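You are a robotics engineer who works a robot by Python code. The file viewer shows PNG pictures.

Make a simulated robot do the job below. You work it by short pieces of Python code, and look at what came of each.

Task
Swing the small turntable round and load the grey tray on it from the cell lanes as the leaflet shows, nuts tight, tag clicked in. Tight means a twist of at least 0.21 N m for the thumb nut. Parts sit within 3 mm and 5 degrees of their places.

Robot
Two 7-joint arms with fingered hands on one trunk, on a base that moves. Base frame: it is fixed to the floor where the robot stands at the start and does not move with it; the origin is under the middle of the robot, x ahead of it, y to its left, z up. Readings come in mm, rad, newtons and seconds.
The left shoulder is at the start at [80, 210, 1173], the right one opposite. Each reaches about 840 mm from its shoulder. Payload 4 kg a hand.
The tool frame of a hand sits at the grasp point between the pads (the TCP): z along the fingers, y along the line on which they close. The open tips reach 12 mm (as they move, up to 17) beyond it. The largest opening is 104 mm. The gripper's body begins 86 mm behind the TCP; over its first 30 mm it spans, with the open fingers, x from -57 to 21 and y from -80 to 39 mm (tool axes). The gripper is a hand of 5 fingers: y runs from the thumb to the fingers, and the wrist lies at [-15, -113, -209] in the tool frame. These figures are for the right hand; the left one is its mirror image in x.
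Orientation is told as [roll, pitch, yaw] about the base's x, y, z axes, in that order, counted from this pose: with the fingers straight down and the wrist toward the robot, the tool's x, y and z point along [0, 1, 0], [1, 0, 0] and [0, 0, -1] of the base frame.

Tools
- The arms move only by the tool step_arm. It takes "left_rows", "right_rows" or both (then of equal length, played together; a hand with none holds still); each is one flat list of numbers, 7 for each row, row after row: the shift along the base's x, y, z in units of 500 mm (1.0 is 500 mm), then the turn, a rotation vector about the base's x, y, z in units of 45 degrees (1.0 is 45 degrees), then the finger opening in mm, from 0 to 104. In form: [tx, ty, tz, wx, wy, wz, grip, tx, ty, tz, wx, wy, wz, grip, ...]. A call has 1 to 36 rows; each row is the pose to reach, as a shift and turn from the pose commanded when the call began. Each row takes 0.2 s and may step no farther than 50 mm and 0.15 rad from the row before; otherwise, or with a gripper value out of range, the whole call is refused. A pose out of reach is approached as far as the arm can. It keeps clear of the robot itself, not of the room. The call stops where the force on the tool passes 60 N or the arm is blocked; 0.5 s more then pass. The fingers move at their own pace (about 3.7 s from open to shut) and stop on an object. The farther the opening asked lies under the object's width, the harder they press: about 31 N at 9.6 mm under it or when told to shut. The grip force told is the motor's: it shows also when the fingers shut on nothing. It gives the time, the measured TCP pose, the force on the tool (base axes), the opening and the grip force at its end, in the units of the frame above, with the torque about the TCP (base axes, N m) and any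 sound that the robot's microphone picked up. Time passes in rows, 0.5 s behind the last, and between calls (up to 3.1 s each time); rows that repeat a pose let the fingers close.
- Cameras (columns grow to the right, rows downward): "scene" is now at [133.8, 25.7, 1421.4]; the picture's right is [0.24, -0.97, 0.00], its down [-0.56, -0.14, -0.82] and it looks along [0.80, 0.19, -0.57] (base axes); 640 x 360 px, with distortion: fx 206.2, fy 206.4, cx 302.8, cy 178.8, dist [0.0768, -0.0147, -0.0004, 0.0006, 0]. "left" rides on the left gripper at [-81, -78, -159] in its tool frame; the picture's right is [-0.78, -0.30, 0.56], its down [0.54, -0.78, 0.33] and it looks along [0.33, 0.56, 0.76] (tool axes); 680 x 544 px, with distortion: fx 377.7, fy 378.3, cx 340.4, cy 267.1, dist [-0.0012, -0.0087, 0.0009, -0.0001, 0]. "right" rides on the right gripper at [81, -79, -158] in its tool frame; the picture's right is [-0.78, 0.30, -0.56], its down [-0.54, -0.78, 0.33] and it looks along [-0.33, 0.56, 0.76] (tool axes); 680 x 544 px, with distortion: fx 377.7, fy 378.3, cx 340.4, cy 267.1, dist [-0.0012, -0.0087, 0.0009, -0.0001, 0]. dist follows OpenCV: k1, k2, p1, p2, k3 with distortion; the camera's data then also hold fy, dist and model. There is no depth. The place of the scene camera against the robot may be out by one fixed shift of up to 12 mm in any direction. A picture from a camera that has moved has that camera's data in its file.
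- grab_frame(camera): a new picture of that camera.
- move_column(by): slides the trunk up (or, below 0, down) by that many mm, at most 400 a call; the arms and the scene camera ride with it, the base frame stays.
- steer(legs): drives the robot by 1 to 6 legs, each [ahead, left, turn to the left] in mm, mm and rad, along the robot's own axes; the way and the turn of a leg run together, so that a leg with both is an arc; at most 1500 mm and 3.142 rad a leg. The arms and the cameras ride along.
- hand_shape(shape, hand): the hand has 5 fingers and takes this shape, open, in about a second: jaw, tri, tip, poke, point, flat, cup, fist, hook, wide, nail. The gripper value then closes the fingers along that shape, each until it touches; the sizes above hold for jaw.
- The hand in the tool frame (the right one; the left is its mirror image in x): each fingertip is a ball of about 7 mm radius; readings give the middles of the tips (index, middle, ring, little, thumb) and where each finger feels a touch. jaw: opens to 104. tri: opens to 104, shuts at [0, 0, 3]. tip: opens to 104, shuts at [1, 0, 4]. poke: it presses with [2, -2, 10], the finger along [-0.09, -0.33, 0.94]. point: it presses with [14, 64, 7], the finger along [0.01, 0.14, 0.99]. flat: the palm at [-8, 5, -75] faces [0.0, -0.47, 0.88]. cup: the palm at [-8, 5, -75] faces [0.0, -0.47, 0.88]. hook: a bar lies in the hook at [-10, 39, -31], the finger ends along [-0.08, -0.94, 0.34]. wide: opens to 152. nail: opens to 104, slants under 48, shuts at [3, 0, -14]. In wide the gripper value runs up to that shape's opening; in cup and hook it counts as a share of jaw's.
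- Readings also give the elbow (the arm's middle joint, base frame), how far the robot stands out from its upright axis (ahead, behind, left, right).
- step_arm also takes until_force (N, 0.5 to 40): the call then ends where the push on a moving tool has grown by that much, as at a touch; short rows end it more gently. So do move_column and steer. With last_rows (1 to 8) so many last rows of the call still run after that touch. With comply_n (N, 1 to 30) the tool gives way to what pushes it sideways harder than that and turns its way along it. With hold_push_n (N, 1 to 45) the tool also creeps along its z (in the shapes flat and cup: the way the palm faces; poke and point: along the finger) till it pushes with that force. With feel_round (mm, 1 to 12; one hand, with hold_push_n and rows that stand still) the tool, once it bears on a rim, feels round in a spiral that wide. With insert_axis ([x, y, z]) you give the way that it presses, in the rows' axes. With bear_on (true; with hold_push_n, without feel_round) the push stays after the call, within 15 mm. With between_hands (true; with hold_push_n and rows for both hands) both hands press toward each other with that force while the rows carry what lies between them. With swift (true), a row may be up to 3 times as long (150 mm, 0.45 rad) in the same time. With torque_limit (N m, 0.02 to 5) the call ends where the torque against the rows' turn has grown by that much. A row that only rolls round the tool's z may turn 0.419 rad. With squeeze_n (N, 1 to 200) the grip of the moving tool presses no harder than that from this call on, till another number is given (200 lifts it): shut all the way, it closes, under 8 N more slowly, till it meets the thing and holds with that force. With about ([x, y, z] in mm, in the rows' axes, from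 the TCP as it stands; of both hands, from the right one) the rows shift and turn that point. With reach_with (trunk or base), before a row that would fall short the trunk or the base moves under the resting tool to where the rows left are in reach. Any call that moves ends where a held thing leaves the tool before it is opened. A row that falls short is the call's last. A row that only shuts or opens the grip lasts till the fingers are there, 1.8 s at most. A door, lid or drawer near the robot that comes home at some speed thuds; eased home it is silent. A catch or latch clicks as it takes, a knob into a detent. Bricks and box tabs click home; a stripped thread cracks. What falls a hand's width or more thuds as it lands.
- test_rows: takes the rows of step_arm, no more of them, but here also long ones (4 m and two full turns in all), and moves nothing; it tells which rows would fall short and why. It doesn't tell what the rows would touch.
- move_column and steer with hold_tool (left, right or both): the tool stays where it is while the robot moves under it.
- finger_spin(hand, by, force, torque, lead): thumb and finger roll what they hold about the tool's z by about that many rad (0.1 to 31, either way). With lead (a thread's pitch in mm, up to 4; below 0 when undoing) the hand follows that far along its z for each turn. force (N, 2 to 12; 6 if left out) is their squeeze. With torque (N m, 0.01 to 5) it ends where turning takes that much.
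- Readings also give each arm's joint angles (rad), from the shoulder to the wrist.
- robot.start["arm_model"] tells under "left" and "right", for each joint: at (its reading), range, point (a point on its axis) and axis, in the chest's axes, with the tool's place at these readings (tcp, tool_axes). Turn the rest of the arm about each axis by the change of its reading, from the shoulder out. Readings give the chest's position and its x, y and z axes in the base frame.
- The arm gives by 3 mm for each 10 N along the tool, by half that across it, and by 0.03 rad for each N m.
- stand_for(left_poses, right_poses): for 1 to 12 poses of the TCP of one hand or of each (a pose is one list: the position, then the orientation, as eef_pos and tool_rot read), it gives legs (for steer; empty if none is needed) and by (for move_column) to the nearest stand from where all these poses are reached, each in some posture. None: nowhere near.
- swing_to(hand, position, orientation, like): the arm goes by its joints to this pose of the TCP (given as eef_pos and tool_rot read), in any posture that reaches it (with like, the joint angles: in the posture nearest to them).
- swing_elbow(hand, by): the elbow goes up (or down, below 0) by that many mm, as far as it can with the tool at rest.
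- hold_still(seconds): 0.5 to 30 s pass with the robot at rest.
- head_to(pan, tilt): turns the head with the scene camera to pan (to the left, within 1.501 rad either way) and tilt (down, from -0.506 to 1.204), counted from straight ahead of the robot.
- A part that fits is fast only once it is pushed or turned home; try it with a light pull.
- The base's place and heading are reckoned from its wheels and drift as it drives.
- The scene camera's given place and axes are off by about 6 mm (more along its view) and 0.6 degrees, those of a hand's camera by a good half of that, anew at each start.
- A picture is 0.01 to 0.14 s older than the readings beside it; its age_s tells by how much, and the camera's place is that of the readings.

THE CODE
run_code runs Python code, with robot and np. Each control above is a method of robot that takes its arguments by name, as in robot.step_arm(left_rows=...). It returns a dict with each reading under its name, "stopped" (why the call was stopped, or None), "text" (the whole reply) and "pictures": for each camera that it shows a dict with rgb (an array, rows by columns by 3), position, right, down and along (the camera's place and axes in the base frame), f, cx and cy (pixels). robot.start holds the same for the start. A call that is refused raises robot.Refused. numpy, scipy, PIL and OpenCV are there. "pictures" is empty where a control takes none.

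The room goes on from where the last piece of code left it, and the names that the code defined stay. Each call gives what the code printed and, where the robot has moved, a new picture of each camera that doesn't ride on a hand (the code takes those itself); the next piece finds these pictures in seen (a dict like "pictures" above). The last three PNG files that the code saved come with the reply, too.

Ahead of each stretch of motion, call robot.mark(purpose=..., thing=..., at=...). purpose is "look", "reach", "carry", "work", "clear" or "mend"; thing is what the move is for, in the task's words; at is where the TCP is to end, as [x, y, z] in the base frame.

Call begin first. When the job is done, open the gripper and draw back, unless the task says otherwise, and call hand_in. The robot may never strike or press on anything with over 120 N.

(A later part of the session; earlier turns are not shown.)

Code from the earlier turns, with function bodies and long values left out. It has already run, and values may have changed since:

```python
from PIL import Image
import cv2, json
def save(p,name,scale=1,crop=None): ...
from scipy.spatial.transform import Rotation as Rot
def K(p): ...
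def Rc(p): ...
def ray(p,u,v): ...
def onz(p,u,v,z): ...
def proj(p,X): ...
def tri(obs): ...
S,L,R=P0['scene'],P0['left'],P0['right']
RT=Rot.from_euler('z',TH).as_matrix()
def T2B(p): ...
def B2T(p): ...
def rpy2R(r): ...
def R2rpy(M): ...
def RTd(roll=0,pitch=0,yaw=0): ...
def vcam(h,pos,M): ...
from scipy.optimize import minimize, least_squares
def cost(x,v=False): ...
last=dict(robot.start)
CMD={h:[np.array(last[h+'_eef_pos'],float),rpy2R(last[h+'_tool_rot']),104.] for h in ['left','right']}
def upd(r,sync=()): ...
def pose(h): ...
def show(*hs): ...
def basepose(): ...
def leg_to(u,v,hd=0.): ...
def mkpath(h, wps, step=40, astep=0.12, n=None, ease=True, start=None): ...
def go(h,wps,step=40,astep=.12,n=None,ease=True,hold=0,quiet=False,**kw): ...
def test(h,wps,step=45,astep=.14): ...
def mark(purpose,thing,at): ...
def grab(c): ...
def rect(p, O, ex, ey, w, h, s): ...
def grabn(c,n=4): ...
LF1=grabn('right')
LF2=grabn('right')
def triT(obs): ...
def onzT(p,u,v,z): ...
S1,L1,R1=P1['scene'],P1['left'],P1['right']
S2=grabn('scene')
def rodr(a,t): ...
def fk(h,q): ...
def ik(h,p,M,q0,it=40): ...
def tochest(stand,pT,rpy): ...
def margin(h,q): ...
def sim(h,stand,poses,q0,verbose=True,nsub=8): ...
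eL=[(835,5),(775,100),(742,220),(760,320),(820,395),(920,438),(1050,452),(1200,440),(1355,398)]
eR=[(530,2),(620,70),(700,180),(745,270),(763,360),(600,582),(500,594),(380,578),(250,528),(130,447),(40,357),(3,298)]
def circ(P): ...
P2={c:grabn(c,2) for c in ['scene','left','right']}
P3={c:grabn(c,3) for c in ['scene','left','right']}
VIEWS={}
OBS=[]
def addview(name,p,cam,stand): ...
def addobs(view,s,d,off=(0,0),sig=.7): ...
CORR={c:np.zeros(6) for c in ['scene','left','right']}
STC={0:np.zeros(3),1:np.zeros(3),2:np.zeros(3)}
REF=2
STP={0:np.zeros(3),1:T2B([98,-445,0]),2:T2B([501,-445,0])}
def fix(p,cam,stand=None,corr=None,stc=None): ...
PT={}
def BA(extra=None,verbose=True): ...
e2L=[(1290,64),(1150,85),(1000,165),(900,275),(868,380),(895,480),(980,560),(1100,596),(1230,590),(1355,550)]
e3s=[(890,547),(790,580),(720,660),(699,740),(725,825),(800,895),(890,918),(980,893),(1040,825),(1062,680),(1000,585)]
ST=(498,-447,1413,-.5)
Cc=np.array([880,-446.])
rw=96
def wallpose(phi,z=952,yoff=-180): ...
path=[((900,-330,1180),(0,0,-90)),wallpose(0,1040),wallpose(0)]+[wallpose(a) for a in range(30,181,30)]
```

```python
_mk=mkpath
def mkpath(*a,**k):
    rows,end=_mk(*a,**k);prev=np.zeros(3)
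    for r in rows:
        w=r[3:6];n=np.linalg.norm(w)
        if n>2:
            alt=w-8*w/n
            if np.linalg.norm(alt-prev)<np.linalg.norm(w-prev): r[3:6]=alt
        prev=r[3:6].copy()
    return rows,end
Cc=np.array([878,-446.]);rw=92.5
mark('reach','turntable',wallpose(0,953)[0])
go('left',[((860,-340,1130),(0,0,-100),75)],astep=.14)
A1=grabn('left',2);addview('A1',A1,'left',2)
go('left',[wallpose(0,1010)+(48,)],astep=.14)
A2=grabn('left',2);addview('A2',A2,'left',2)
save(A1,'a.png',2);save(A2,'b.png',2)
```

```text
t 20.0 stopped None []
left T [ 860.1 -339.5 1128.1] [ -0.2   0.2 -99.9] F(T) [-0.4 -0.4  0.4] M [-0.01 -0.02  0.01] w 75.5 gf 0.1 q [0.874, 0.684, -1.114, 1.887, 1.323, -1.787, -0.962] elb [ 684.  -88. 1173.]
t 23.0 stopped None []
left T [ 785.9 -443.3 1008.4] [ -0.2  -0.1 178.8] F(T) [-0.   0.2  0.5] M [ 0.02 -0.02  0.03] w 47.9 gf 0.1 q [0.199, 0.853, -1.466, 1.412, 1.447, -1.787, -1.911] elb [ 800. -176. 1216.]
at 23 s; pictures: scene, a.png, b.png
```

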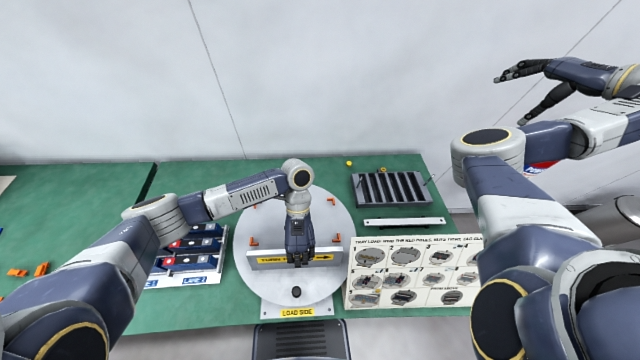

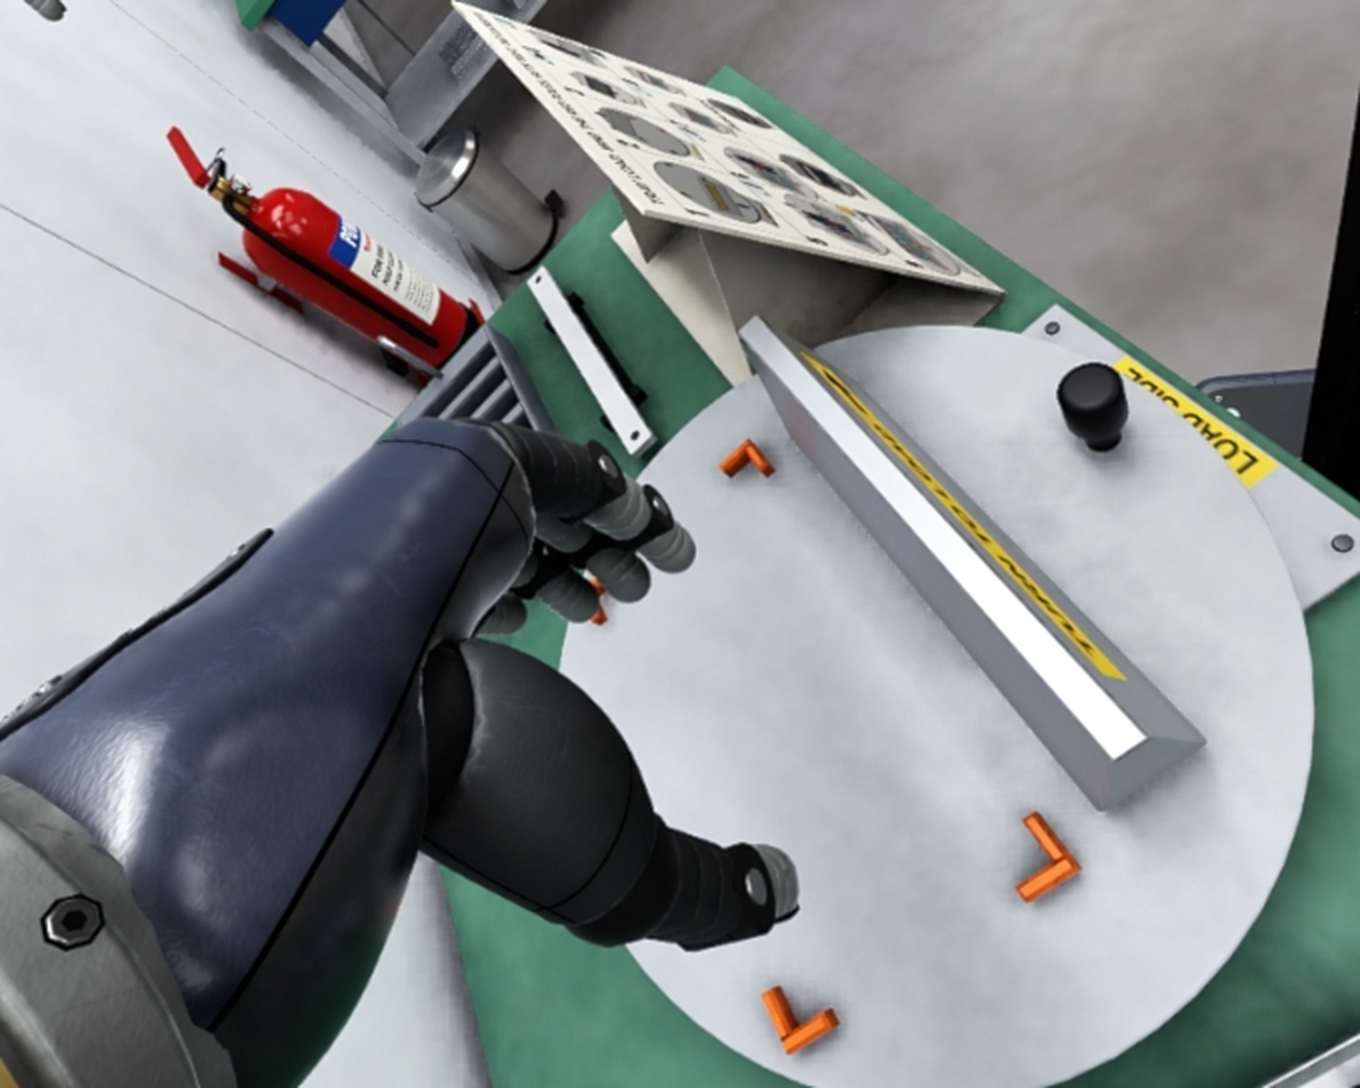

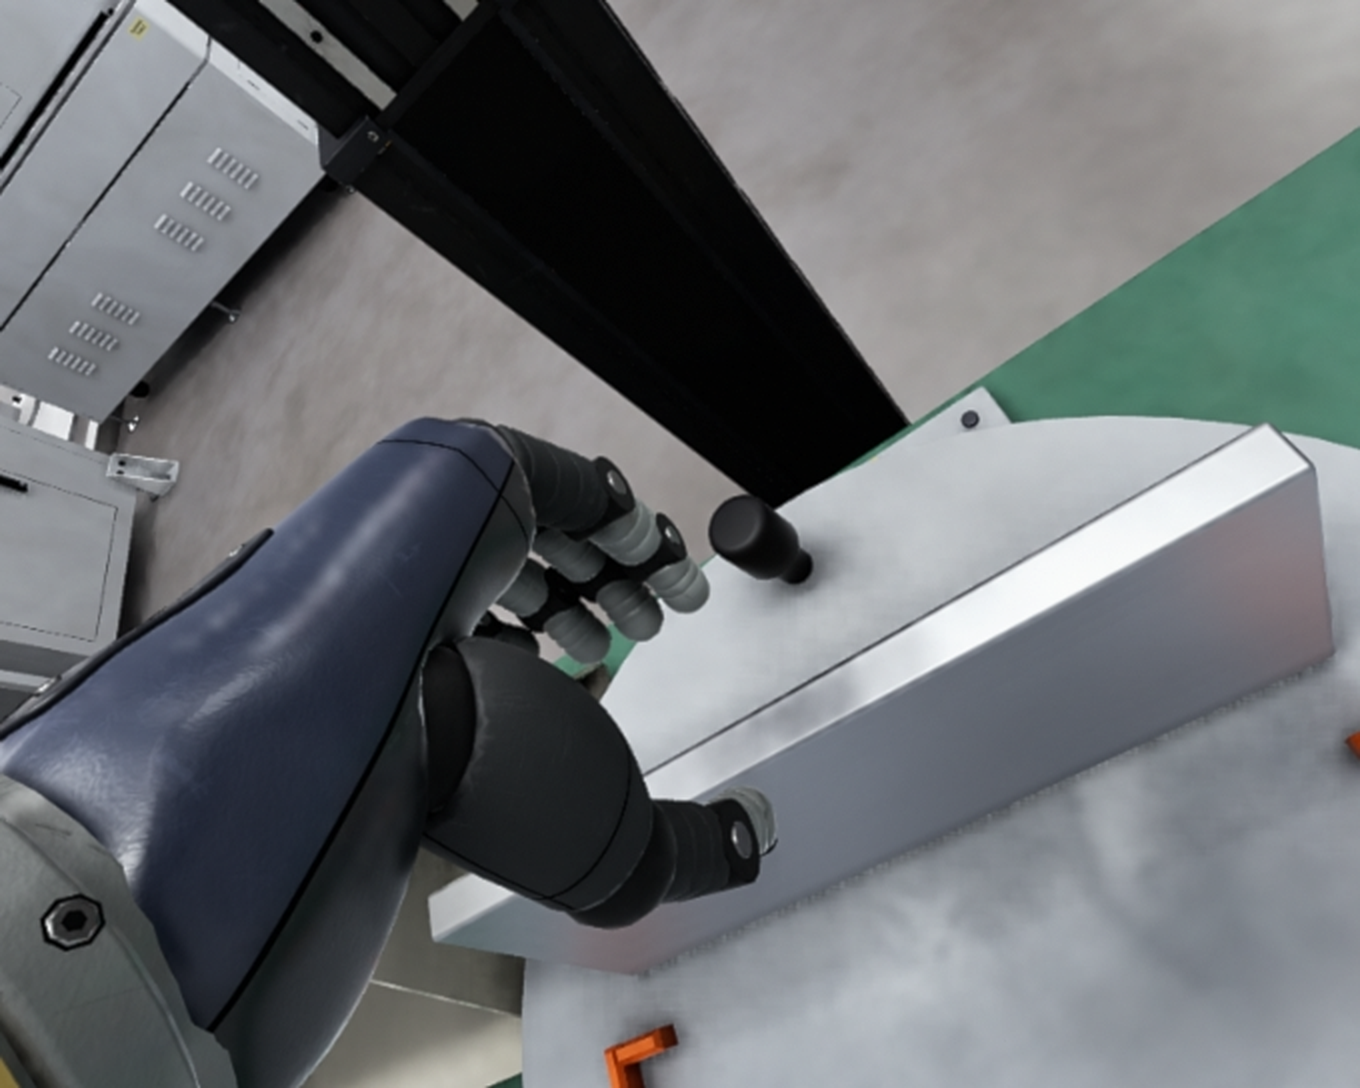

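```python
addobs('A1',2,dict(scR=(1052,328),scL=(1342,543),bFR=(1055,305),wBL=(1206,741),wTL=(1146,737),wTLb=(1113,761),wTR=(756,316),wTRb=(739,330),wBLb=(1104,811),lfTL=(645,214),lfTR=(452,1),lfBL=(1005,291),knob=(1094,390),hL=(636,435),hR=(539,279)),sig=.45)
addobs('A2',2,dict(scL=(969,419),bFL=(982,386),wTL=(1268,422),wTLb=(1314,466),wBLb=(1334,652),wTR=(428,899),wTRb=(433,940),knob=(738,526)),sig=.45)
addobs('P3s',3,dict(hL=(1102,667),hR=(1325,661)),sig=.45)
BA(verbose=('w','v','nut','knob','h','lf','sc','b'))
eA1=[(830,342),(930,325),(1040,339),(1170,402),(1250,495),(1305,620),(1311,750),(1270,900),(1200,1005),(1110,1078),(780,1075),(700,1020),(635,930),(560,660),(660,450),(720,398)]
eA2=[(1130,415),(1000,427),(1350,443),(850,468),(690,578),(620,665),(524,980),(525,1060)]
for z in [857,860,863]:
    print(z,[circ([onzT(fix(*VIEWS[n]),u/2-.25,v/2-.25,z) for u,v in e]) for n,e in [('A1',eA1),('A2',eA2),('P2L',e2L)]])
```

```text
scene [ 1.1  0.9  0.5 -1.4 10.   0.8] +- [1.1 1.5 1.1 1.7 1.4 1.1]
left [-5.1 -5.3 -2.8  7.3  1.7 -3.9] +- [0.6 0.6 0.7 1.5 0.9 1.1]
right [ 0.5  1.4 -2.2 -4.2  8.2 -0.5] +- [0.7 0.7 0.8 1.5 1.2 1.3]
stand 0 [ 1.9  6.4 -9.6]
stand 1 [-3.7  0.8 -5.1]
bFL [ 628.1 -323.9  813.6] [0.5 0.4 1.2]
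scL [ 642.4 -338.5  816.2] [0.4 0.4 1.2]
nut1 [1107.5  -82.5  817. ] [0.9 0.7 1.3]
lfTR [  779.3 -1019.3  1069.6] [1.  0.7 1.1]
lfTL [ 786.6 -600.2 1069.2] [0.5 0.5 0.8]
v23 [911.6 -95.  904.9] [0.5 0.5 1.2]
v22 [857.2 -94.1 903.6] [1.  0.6 1.2]
v21 [802.2 -93.2 904.9] [0.8 0.6 1.3]
v13 [915.6  67.4 903.3] [1.4 0.9 1.6]
v12 [859.8  67.5 904.4] [1.3 0.9 1.6]
v11 [805.5  68.5 904. ] [1.1 0.9 1.6]
bFR [ 624.5 -561.3  813.5] [0.6 0.6 1.3]
scR [ 638.4 -547.   816.3] [0.6 0.6 1.3]
wBL [ 762.3 -297.4  863.5] [0.4 0.3 1.2]
wTL [ 783.7 -297.5  970.5] [0.3 0.2 1.1]
wTR [ 778.9 -593.2  970.5] [0.4 0.6 1. ]
wTLb [ 798.  -297.6  970.4] [0.3 0.2 1.1]
wBR [ 756.4 -593.5  863.9] [2.  1.1 3.2]
wTRb [ 792.6 -593.4  970.2] [0.5 0.6 1. ]
knob [ 685.7 -442.6  919.1] [0.4 0.4 1.1]
lfBL [ 635.2 -596.2  814.6] [0.7 0.9 1.5]
lfBR [  628.8 -1017.6   810.8] [1.1 0.7 1.5]
nut2 [1035.1  124.3  815.2] [5.3 5.7 7.8]
wBLb [ 818.4 -297.4  861.1] [0.3 0.3 1.7]
hL [ 916.9 -739.2  831.8] [1.3 2.8 3.2]
hR [  911.9 -1035.5   828.1] [1.6 3.5 3. ]
{'A1': 0.62, 'A2': 0.36, 'L': 0.23, 'L1': 0.42, 'LF1': 0.22, 'LF2': 0.26, 'P2L': 0.4, 'P2R': 0.3, 'P2s': 0.38, 'P3L': 0.25, 'P3R': 0.13, 'P3s': 0.39, 'R': 0.39, 'R1': 0.41, 'S': 0.26, 'S2': 0.33}
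big []
857 [(array([ 877.9, -448.8]), np.float64(230.1), np.float64(3.18)), (array([ 876.2, -447. ]), np.float64(229.0), np.float64(0.86)), (array([ 881.7, -449.1]), np.float64(230.6), np.float64(2.84))]
860 [(array([ 877.3, -447.4]), np.float64(228.6), np.float64(3.15)), (array([ 876. , -446.2]), np.float64(226.8), np.float64(0.84)), (array([ 879.9, -448.2]), np.float64(229.5), np.float64(2.81))]
863 [(array([ 876.8, -446.1]), np.float64(227.0), np.float64(3.13)), (array([ 875.8, -445.4]), np.float64(224.6), np.float64(0.83)), (array([ 878.1, -447.2]), np.float64(228.3), np.float64(2.8))]
at 23 s; pictures: none, as the robot has not moved
```

```python
def V(n): return fix(*VIEWS[n])
def top(p,z,u0,u1,v0,v1,s=3,grid=None):
    # top view: up = +u, left = +v
    im=rect(p,(u1,v1,z),(0,-1,0),(-1,0,0),v1-v0,u1-u0,s).copy()
    if grid:
        for u in np.arange(np.ceil(u0/grid)*grid,u1,grid):
            y=int(round((u1-u)*s));cv2.line(im,(0,y),(14,y),(255,0,255),1);cv2.putText(im,'%d'%u,(16,y+4),0,.42,(255,0,255),1)
        for v in np.arange(np.ceil(v0/grid)*grid,v1,grid):
            x=int(round((v1-v)*s));cv2.line(im,(x,0),(x,14),(255,0,255),1);cv2.putText(im,'%d'%v,(x-18,26),0,.42,(255,0,255),1)
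    return im
def overlay(p,polys,s=2,crop=None,col=(255,0,255),gamma=1.):
    im=p['rgb'];x0=y0=0
    if crop:x0,y0,x1,y1=crop;im=im[y0:y1,x0:x1]
    im=cv2.resize(im,None,fx=s,fy=s,interpolation=cv2.INTER_LANCZOS4)
    if gamma!=1:im=(255*(im/255.)**gamma).astype(np.uint8)
    for P_ in polys:
        uv=(proj(p,T2B(P_))-[x0,y0]+.5)*s-.5
        if len(uv)==1:cv2.drawMarker(im,tuple(int(round(a)) for a in uv[0]),col,cv2.MARKER_CROSS,9,1)
        else:cv2.polylines(im,[np.round(uv*16).astype(np.int32)],False,col,1,cv2.LINE_AA,4)
    return im
def ring(c,r,n=48): a=np.linspace(0,2*np.pi,n+1);return np.array(c)+np.c_[r*np.cos(a),r*np.sin(a),0*a]
def sv(im,name): Image.fromarray(im).save(name)
ims=[]
for n in ['A1','P2L','P3s','R1']:
    im=top(V(n),862,630,1130,-700,-200,1.7);cv2.circle(im,(int((447-200)*1.7*16),int((1130-878)*1.7*16)),int(228*1.7*16),(255,0,255),1,cv2.LINE_AA,4);ims.append(im)
sv(np.vstack([np.hstack(ims[:2]),np.hstack(ims[2:])]),'a.png')
```

```text
at 23 s; pictures: a.png
```

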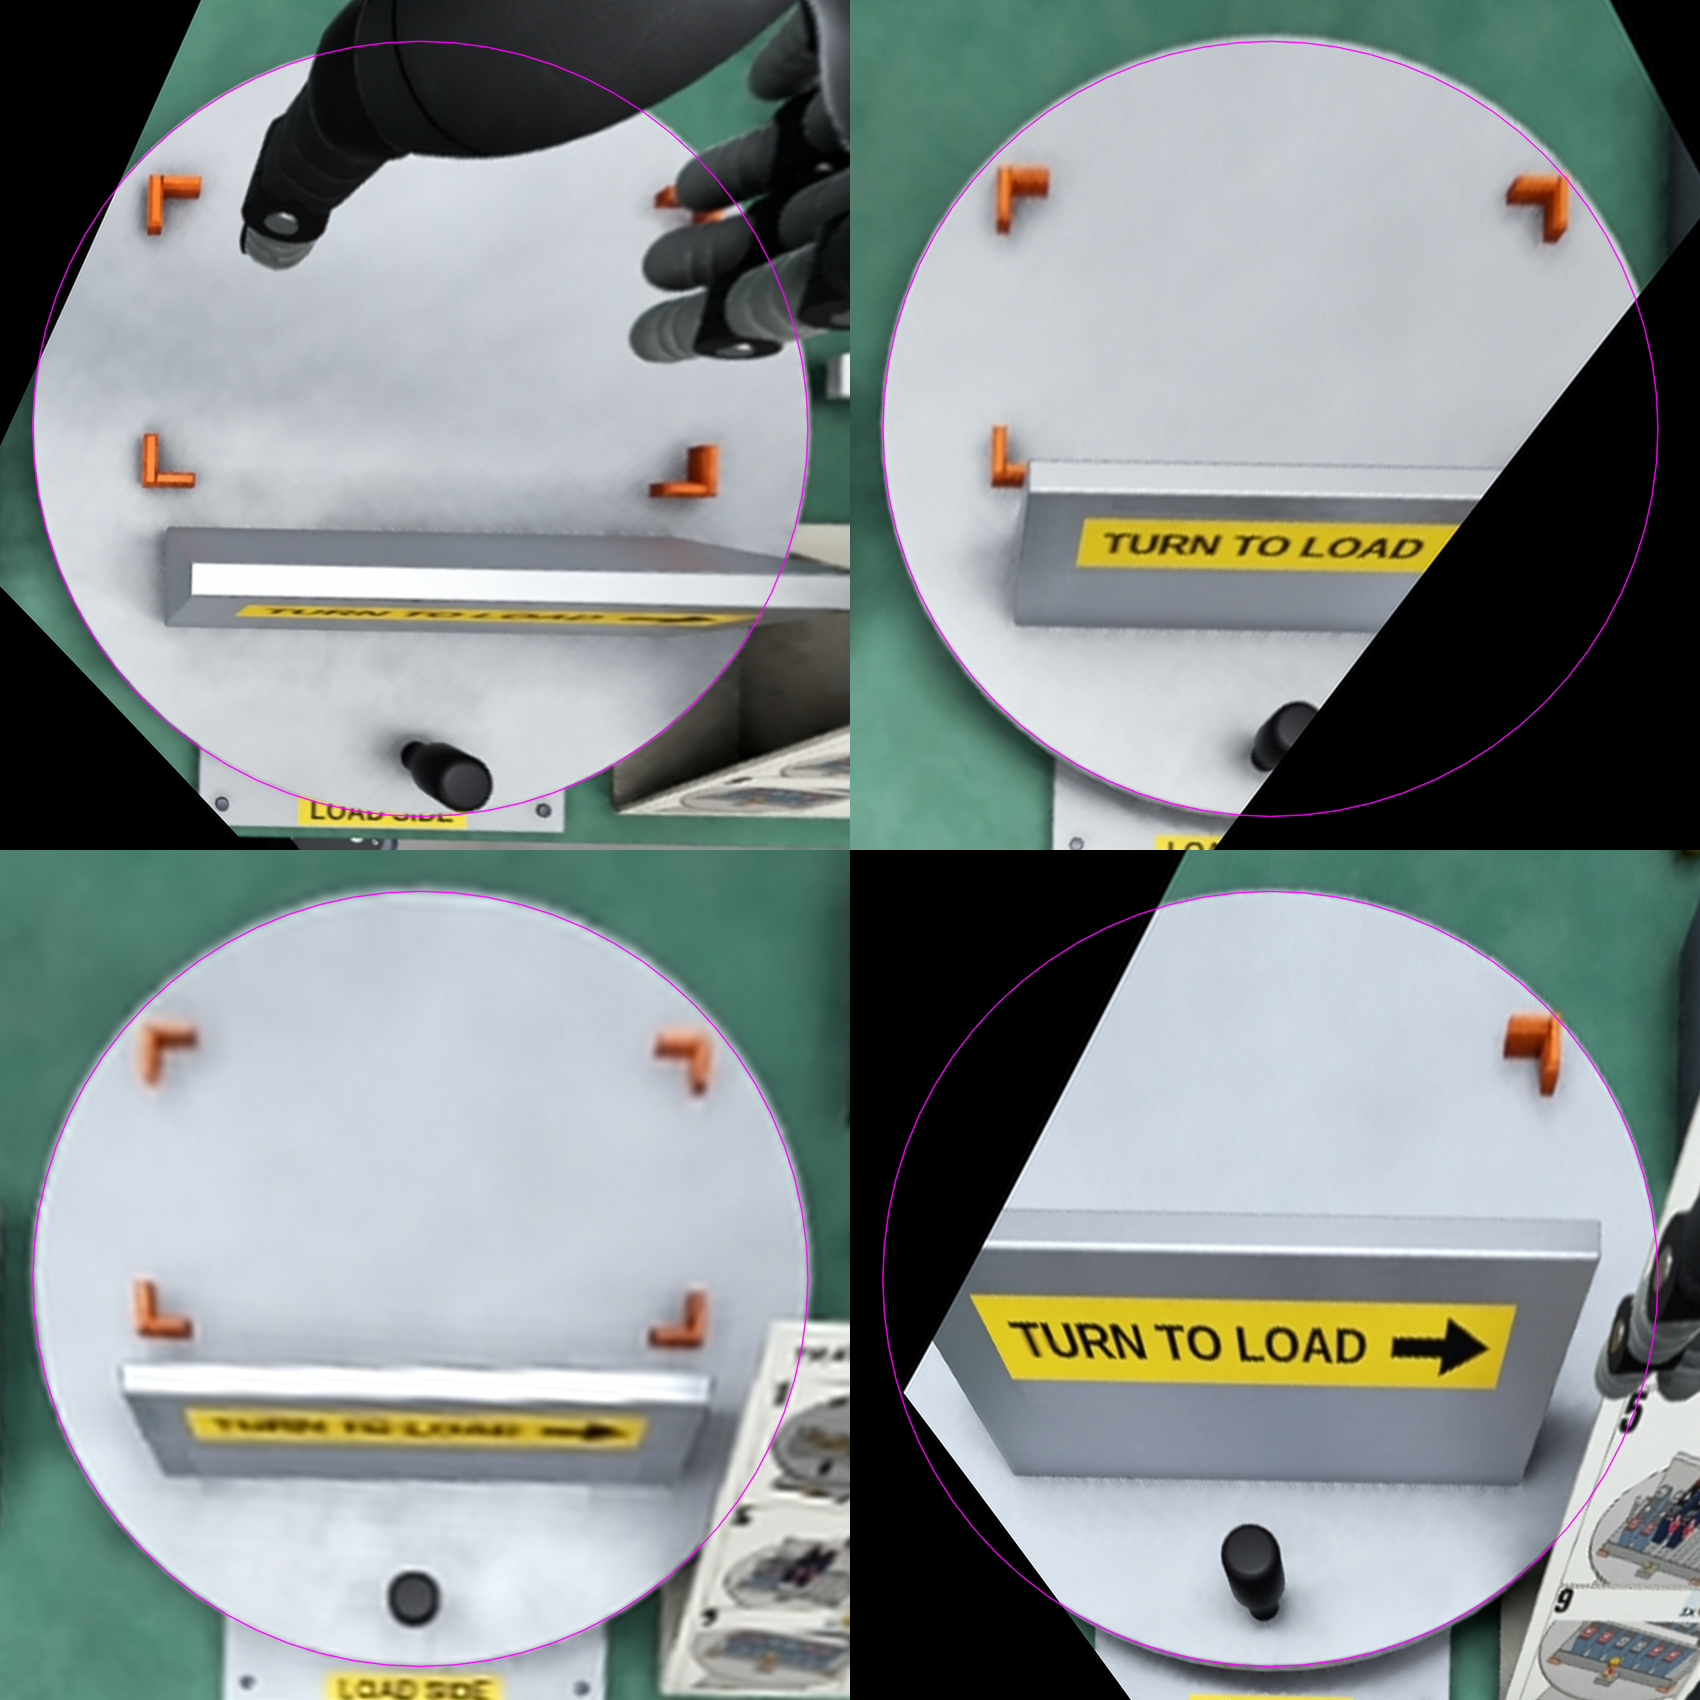

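```python
Cc=np.array([879,-447.]);rw=90.7
def sync(h): upd(last,sync=[h])
def grip(h,g,**kw): return go(h,[(None,None,g)],**kw)
sync('left')
mark('reach','turntable',wallpose(0,957)[0])
go('left',[wallpose(0,957)+(38,)],step=25)
r=grip('left',0,squeeze_n=20)
print(r['text'])
```

```text
t 24.2 stopped None []
left T [ 789.2 -445.4  957.2] [ -0.2  -0.2 178.8] F(T) [-1.   0.   0.9] M [-0.03 -0.   -0.02] w 37.5 gf 0.0 q [0.168, 0.792, -1.497, 1.271, 1.381, -1.703, -2.023] elb [ 788. -185. 1200.]
t 25.8 stopped None []
left T [ 788.7 -444.9  956.7] [ -0.2  -0.2 178.8] F(T) [-1.4 -0.2  0.7] M [-0.01  0.01 -0.1 ] w 16.1 gf 19.9 q [0.168, 0.794, -1.496, 1.271, 1.382, -1.705, -2.025] elb [ 788. -185. 1200.]
   left_touch [[-5.8, 10.5, 5.4], [10.7, 10.7, 5.0], [28.1, 10.0, 0.5], None, [0.1, -10.1, 2.5]]
t: 25.8
left_eef_pos: [884.3, -194.9, 956.7]
left_tool_rot: [-0.004, -0.003, -2.866]
left_wrist_force: [-1.3, -0.6, 0.7]
left_mean force: [-0.65, -0.02, 0.39]
left_ft_torque: [-0.01, 0.01, -0.1]
left_width: 16.1
left_grip_force: 19.9
left_shape: jaw
left_fingertips: [[-6.1, 15.4, 3.9], [10.3, 15.8, 4.0], [28.2, 14.6, -0.1], [43.0, 13.4, -12.3], [-0.1, -15.7, 2.3]]
left_touch: [[-5.8, 10.5, 5.4], [10.7, 10.7, 5.0], [28.1, 10.0, 0.5], -, [0.1, -10.1, 2.5]]
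left_joint angles: [0.168, 0.794, -1.496, 1.271, 1.382, -1.705, -2.025]
left_elbow: [807.6, 53.6, 1200.1]
right_eef_pos: [1284.0, -645.2, 1286.2]
right_tool_rot: [0.051, -0.422, 0.606]
right_wrist_force: [-0.5, -0.1, -0.2]
right_mean force: [-0.11, 0.08, 0.18]
right_ft_torque: [-0.02, 0.0, 0.01]
right_width: 103.9
right_grip_force: 0.0
right_shape: jaw
right_fingertips: [[5.8, 58.3, 2.7], [-10.1, 58.9, 3.9], [-28.3, 59.7, 0.4], [-43.4, 57.4, -19.5], [-0.4, -59.1, 2.0]]
right_joint angles: [0.538, 1.318, 0.993, 1.021, 0.106, -1.881, -1.311]
right_elbow: [1028.4, -512.7, 1330.2]
left joints allow a turn about the tool's z of: [1.745, -6.109]
trunk travel left (down, up): [-787.0, 53.0]
robot x, y, heading: [609.3, -279.5, 0.288]
stands out: [615.0, 270.0, 331.0, 679.0]
chest position: [611.3, -282.1, 1412.4]
chest axes: [[0.9585, 0.2849, -0.0026], [-0.2849, 0.9585, 0.0013], [0.0028, -0.0005, 1.0]]
head pan, tilt: [-0.051, 0.977]
at 26 s; pictures: scene
```

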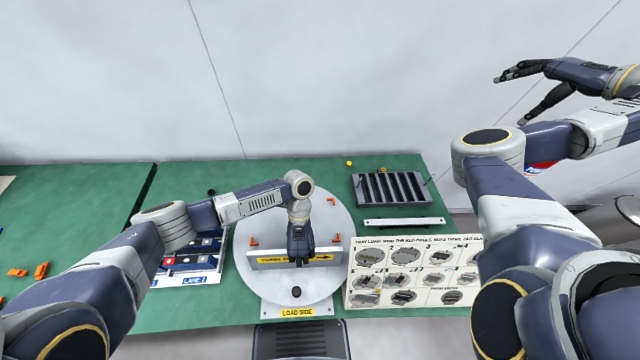

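```python
def arc(h,deg,per=5,**kw):
    n=int(np.ceil(abs(deg)/per));p0,M0,g=CMD[h];c=T2B([Cc[0],Cc[1],0]);rows=[]
    for a in np.radians(np.linspace(0,deg,n+1)[1:]):
        Z=Rot.from_rotvec([0,0,a]).as_matrix();p=c+Z@(p0-c);rows+=list((p-p0)/500)+[0,0,a/(np.pi/4),g]
    r=robot.step_arm(**{h+'_rows':[float(x) for x in rows]},**kw);CMD[h]=[p,Z@M0,g]
    upd(r,sync=[h] if r['stopped'] else []);show(h);return r
mark('work','turntable',wallpose(180,957)[0])
r=arc('left',30,per=5,until_force=22)
save(grab('left'),'a.png',1.5)
```

```text
t 28.2 stopped None []
left T [ 800.7 -491.   957.5] [   0.     0.1 -151. ] F(T) [-1.6 -0.5  1.4] M [-0.01  0.06 -0.11] w 15.4 gf 20.1 q [0.208, 0.707, -1.393, 1.293, 1.342, -1.496, -1.639] elb [ 767. -182. 1180.]
   left_touch [[-4.7, 11.1, 4.8], [11.2, 11.5, 4.9], [27.6, 9.7, 1.5], [43.0, 8.2, -9.3], [-0.3, -10.4, 3.1]]
at 28 s; pictures: scene, a.png
```

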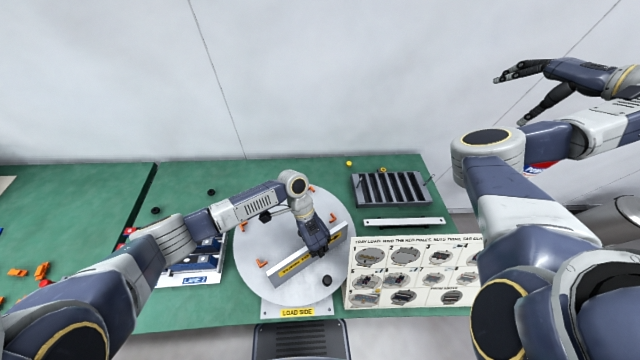

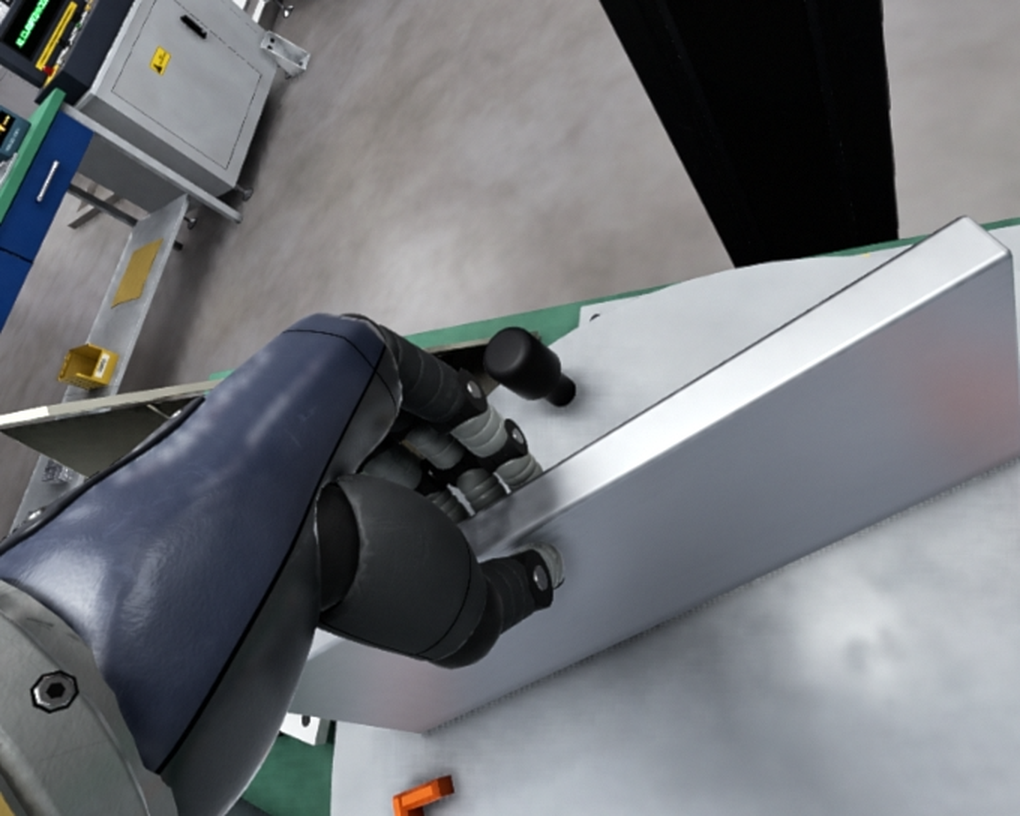

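```python
r=arc('left',150,per=5,until_force=22)
print([l for l in r['text'].split('\n') if not l.startswith(('left_','right_'))])
A3=grabn('left',2);addview('A3',A3,'left',2);save(A3,'a.png',2)
```

```text
t 38.2 stopped None ['heard: click']
left T [ 971.8 -449.2  957.9] [-0.1  0.  -1.1] F(T) [ 3.3 -0.5  0. ] M [ 0.01 -0.   -0.11] w 14.2 gf 19.7 q [0.159, 0.3, -0.97, 1.489, -0.232, -1.215, 0.867] elb [ 657. -209. 1123.]
   left_touch [[-4.6, 11.8, 5.0], [10.4, 11.0, 5.4], [27.0, 10.2, 0.6], None, [-1.4, -10.1, 3.4]]
['t: 38.2', "left joints allow a turn about the tool's z of: [2.967, -2.269]", 'trunk travel left (down, up): [-787.0, 53.0]', 'robot x, y, heading: [609.3, -279.4, 0.288]', 'stands out: [615.0, 270.0, 304.0, 679.0]', 'chest position: [613.4, -282.0, 1412.1]', 'chest axes: [[0.9585, 0.285, -0.0032], [-0.285, 0.9585, 0.0015], [0.0035, -0.0005, 1.0]]', 'head pan, tilt: [-0.051, 0.977]', 'heard: click']
at 38 s; pictures: scene, a.png
```

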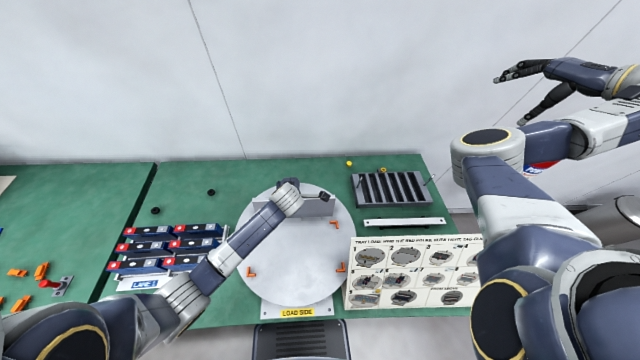

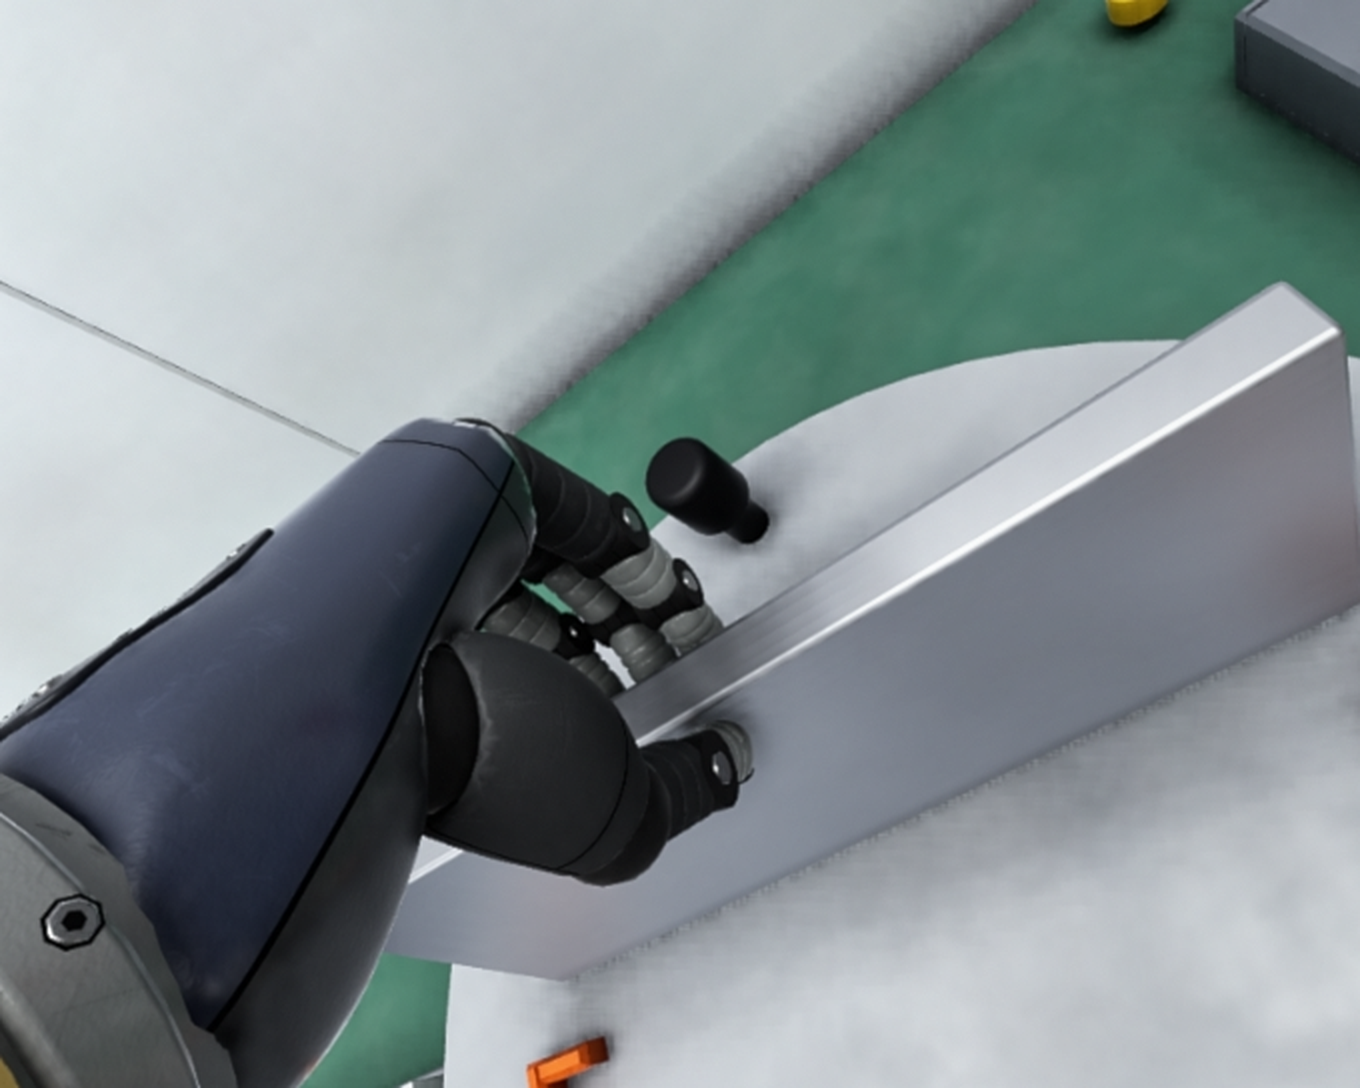

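```python
for pp,yy in [((760,-110,1150),-25),((740,-110,1150),-40)]:
    print(proj(vcam('left',T2B(pp)-[0,0,97],RTd(0,0,yy)),T2B([(752,-288,862),(915,-290,862),(747,-600,862),(910,-603,862)])).round(0))
mark('clear','turntable',(750,-110,1150))
grip('left',36,quiet=True)
go('left',[((971,-449,1010),None,42),((750,-110,1150),(0,0,-35),46)])
A4=grabn('left',2);addview('A4',A4,'left',2);save(A4,'a.png',2)
ST=(499,-447,1315,-.5)
sim('right',ST,[((1036,-991,1190),(3,-24,18)),((1060,-880,1020),(0,0,-60)),((1072,-872,900),(0,0,-91)),((1072,-872,832),(0,0,-91)),((1072,-872,1000),(0,0,-91)),((1020,-600,1030),(0,0,-20)),((880,-400,1030),(0,0,89)),((832,-446,885),(0,0,89))],last['right_joint angles'])
```

```text
[[594. 218.]
 [447. 159.]
 [813. -79.]
 [621. -77.]]
[[519. 199.]
 [384. 179.]
 [625. -62.]
 [480. -29.]]
t 44.1 stopped None []
left T [ 796.8 -175.8 1149.5] [  0.1   0.1 -31.3] F(T) [-0.   0.5 -0.7] M [-0.02  0.03  0.03] w 43.0 gf 0.0 q [1.874, 0.206, -1.105, 2.367, 0.92, -2.016, -0.693] elb [ 548. -191. 1117.]
[1036 -991 1190] [  3 -24  18] err 0.000/0.000 m 0.13 [ 0.54  1.32  0.99  1.01  0.1  -1.88 -1.31] elb [ 831. -794. 1229.] wr [  865. -1074.  1334.]
[1060 -880 1020] [  0   0 -60] err 0.001/0.001 m 0.78 [-0.29  0.94  1.03  1.36 -0.98 -1.23  0.26] elb [ 801. -577. 1132.] wr [ 990. -789. 1229.]
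[1072 -872  900] [  0   0 -91] err 0.000/0.000 m 0.79 [-0.18  0.92  1.02  0.83 -1.36 -1.2   1.23] elb [ 803. -601. 1126.] wr [1059. -758. 1109.]
[1072 -872  832] [  0   0 -91] err 0.001/0.001 m 0.55 [-0.08  0.88  0.98  0.58 -1.41 -1.09  1.43] elb [ 800. -625. 1116.] wr [1059. -758. 1041.]
[1072 -872 1000] [  0   0 -91] err 0.000/0.000 m 0.65 [-0.24  1.04  1.    1.02 -1.37 -1.36  1.03] elb [ 820. -584. 1155.] wr [1059. -758. 1209.]
[1020 -600 1030] [  0   0 -20] err 0.000/0.000 m 0.59 [-1.01  0.72  1.04  1.77 -0.74 -1.42  0.05] elb [ 666. -490. 1083.] wr [ 908. -575. 1239.]
[ 880 -400 1030] [ 0  0 89] err 0.000/0.000 m 0.02 [-1.06  0.64  0.84  1.74  0.17 -1.99 -1.19] elb [ 647. -506. 1066.] wr [ 893. -514. 1239.]
[ 832 -446  885] [ 0  0 89] err 0.000/0.000 m 0.45 [-1.34  0.09  1.04  1.72  0.53 -1.56 -1.22] elb [ 565. -637. 1016.] wr [ 845. -560. 1094.]
at 44 s; pictures: scene, a.png
```

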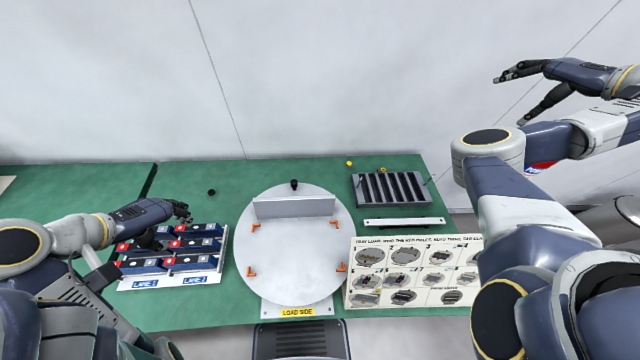

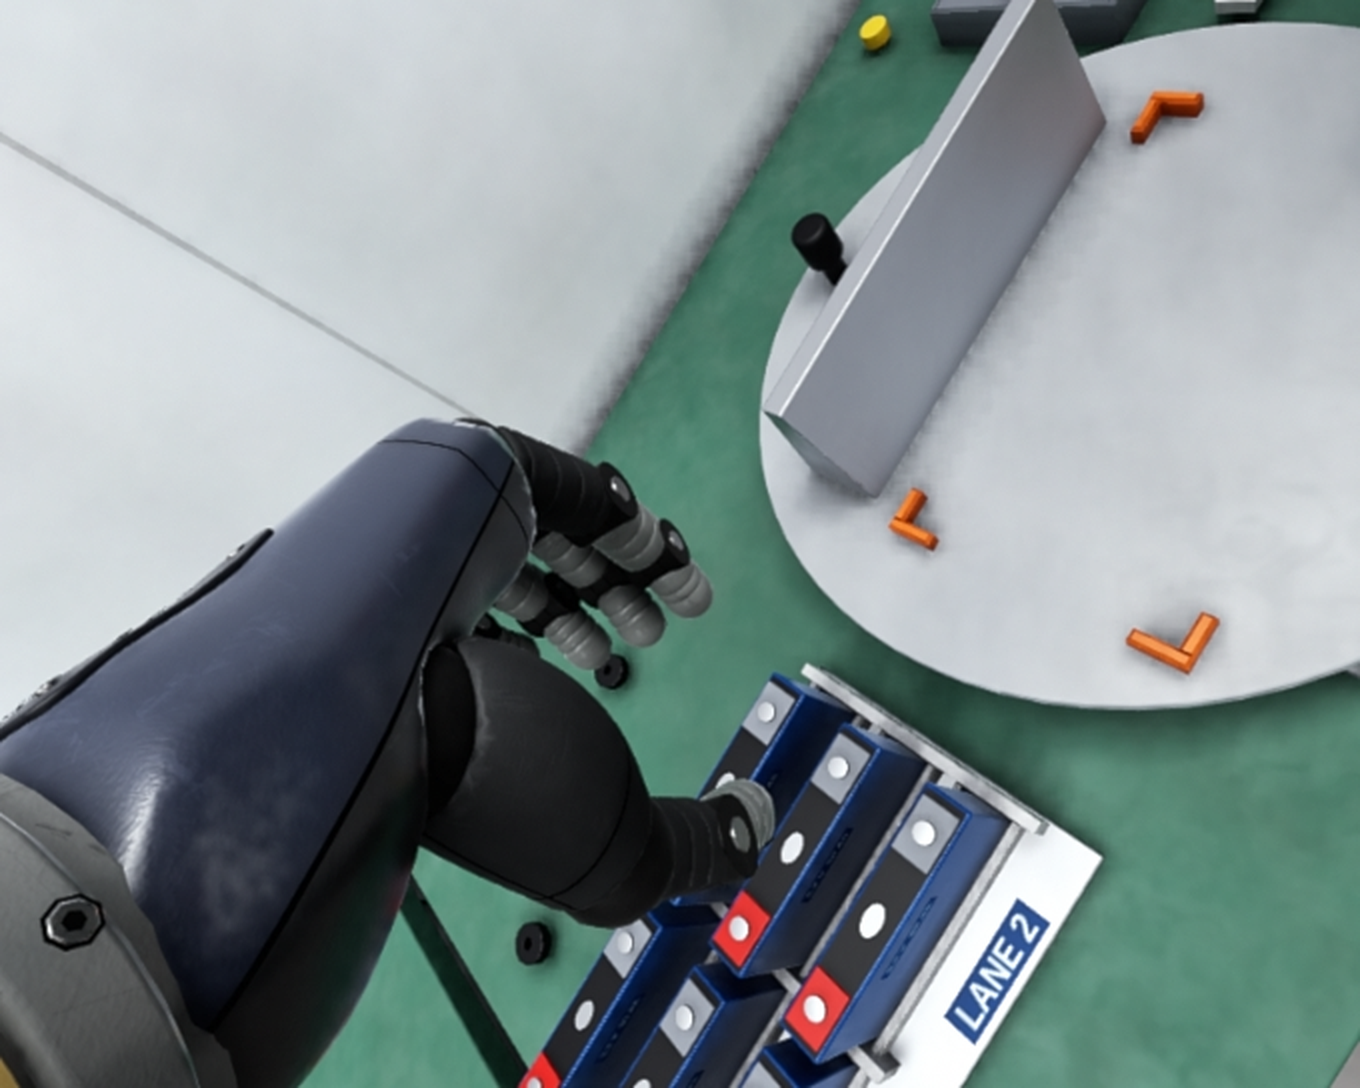

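```python
print(robot.test_rows(left_rows=[0,0,0,0,0,0,43])['text']);print(last['left_eef_pos'])
sync('left')
S4=grabn('scene',3);addview('S4',S4,'scene',2)
def armT(h,q=None,stand=None):
    if stand is None:
        C=RT.T@np.array(last['chest axes']).T;o=B2T(last['chest position'])
    else:
        C=Rot.from_euler('z',stand[3],degrees=True).as_matrix();o=np.array([stand[0]+3,stand[1],stand[2]])
    x,M,pts,axs=fk(h,last[h+'_joint angles'] if q is None else q)
    return C@x+o,C@M,pts@C.T+o,axs@C.T
def cyl(c,a,r,hl):
    e1=np.cross(a,[.3,.5,.8]);e1/=np.linalg.norm(e1);e2=np.cross(a,e1);t=np.linspace(0,2*np.pi,25)
    return [c+s*hl*a+r*(np.outer(np.cos(t),e1)+np.outer(np.sin(t),e2)) for s in (-1,1)]
pol=[]
for h,q in [('left',[0.609, 0.967, -0.454, 1.868, 0.555, -2.016, 0.229]),('right',None)]:
    x,M,pts,axs=armT(h,q);print(pts.round(0))
    pol+=cyl(pts[3],axs[3],45,50)+cyl(pts[5],axs[5],36,48)+[pts[[1,3,5,6]]]+cyl(pts[4],axs[4],45,30)+cyl(pts[6],axs[6],36,10)
sv(overlay(V('P3s'),pol,3),'a.png')
```

```text
every row is in reach
left fingertips at the last pose, as now bent (base frame): [[839.0, 50.0, 1143.0], [844.0, 67.0, 1144.0], [848.0, 83.0, 1148.0], [854.0, 97.0, 1160.0], [783.0, 71.0, 1146.0]]
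[813.4, 64.9, 1149.5]
[[ 582. -238. 1483.]
 [ 582. -238. 1413.]
 [ 644. -196. 1363.]
 [ 773.  -97. 1229.]
 [ 798. -125. 1319.]
 [ 888. -168. 1497.]
 [ 930. -168. 1441.]]
[[  579.  -658.  1483.]
 [  579.  -658.  1413.]
 [  654.  -704.  1390.]
 [  834.  -793.  1327.]
 [  832.  -883.  1367.]
 [  865. -1073.  1431.]
 [  923. -1052.  1398.]]
at 44 s; pictures: scene, a.png
```

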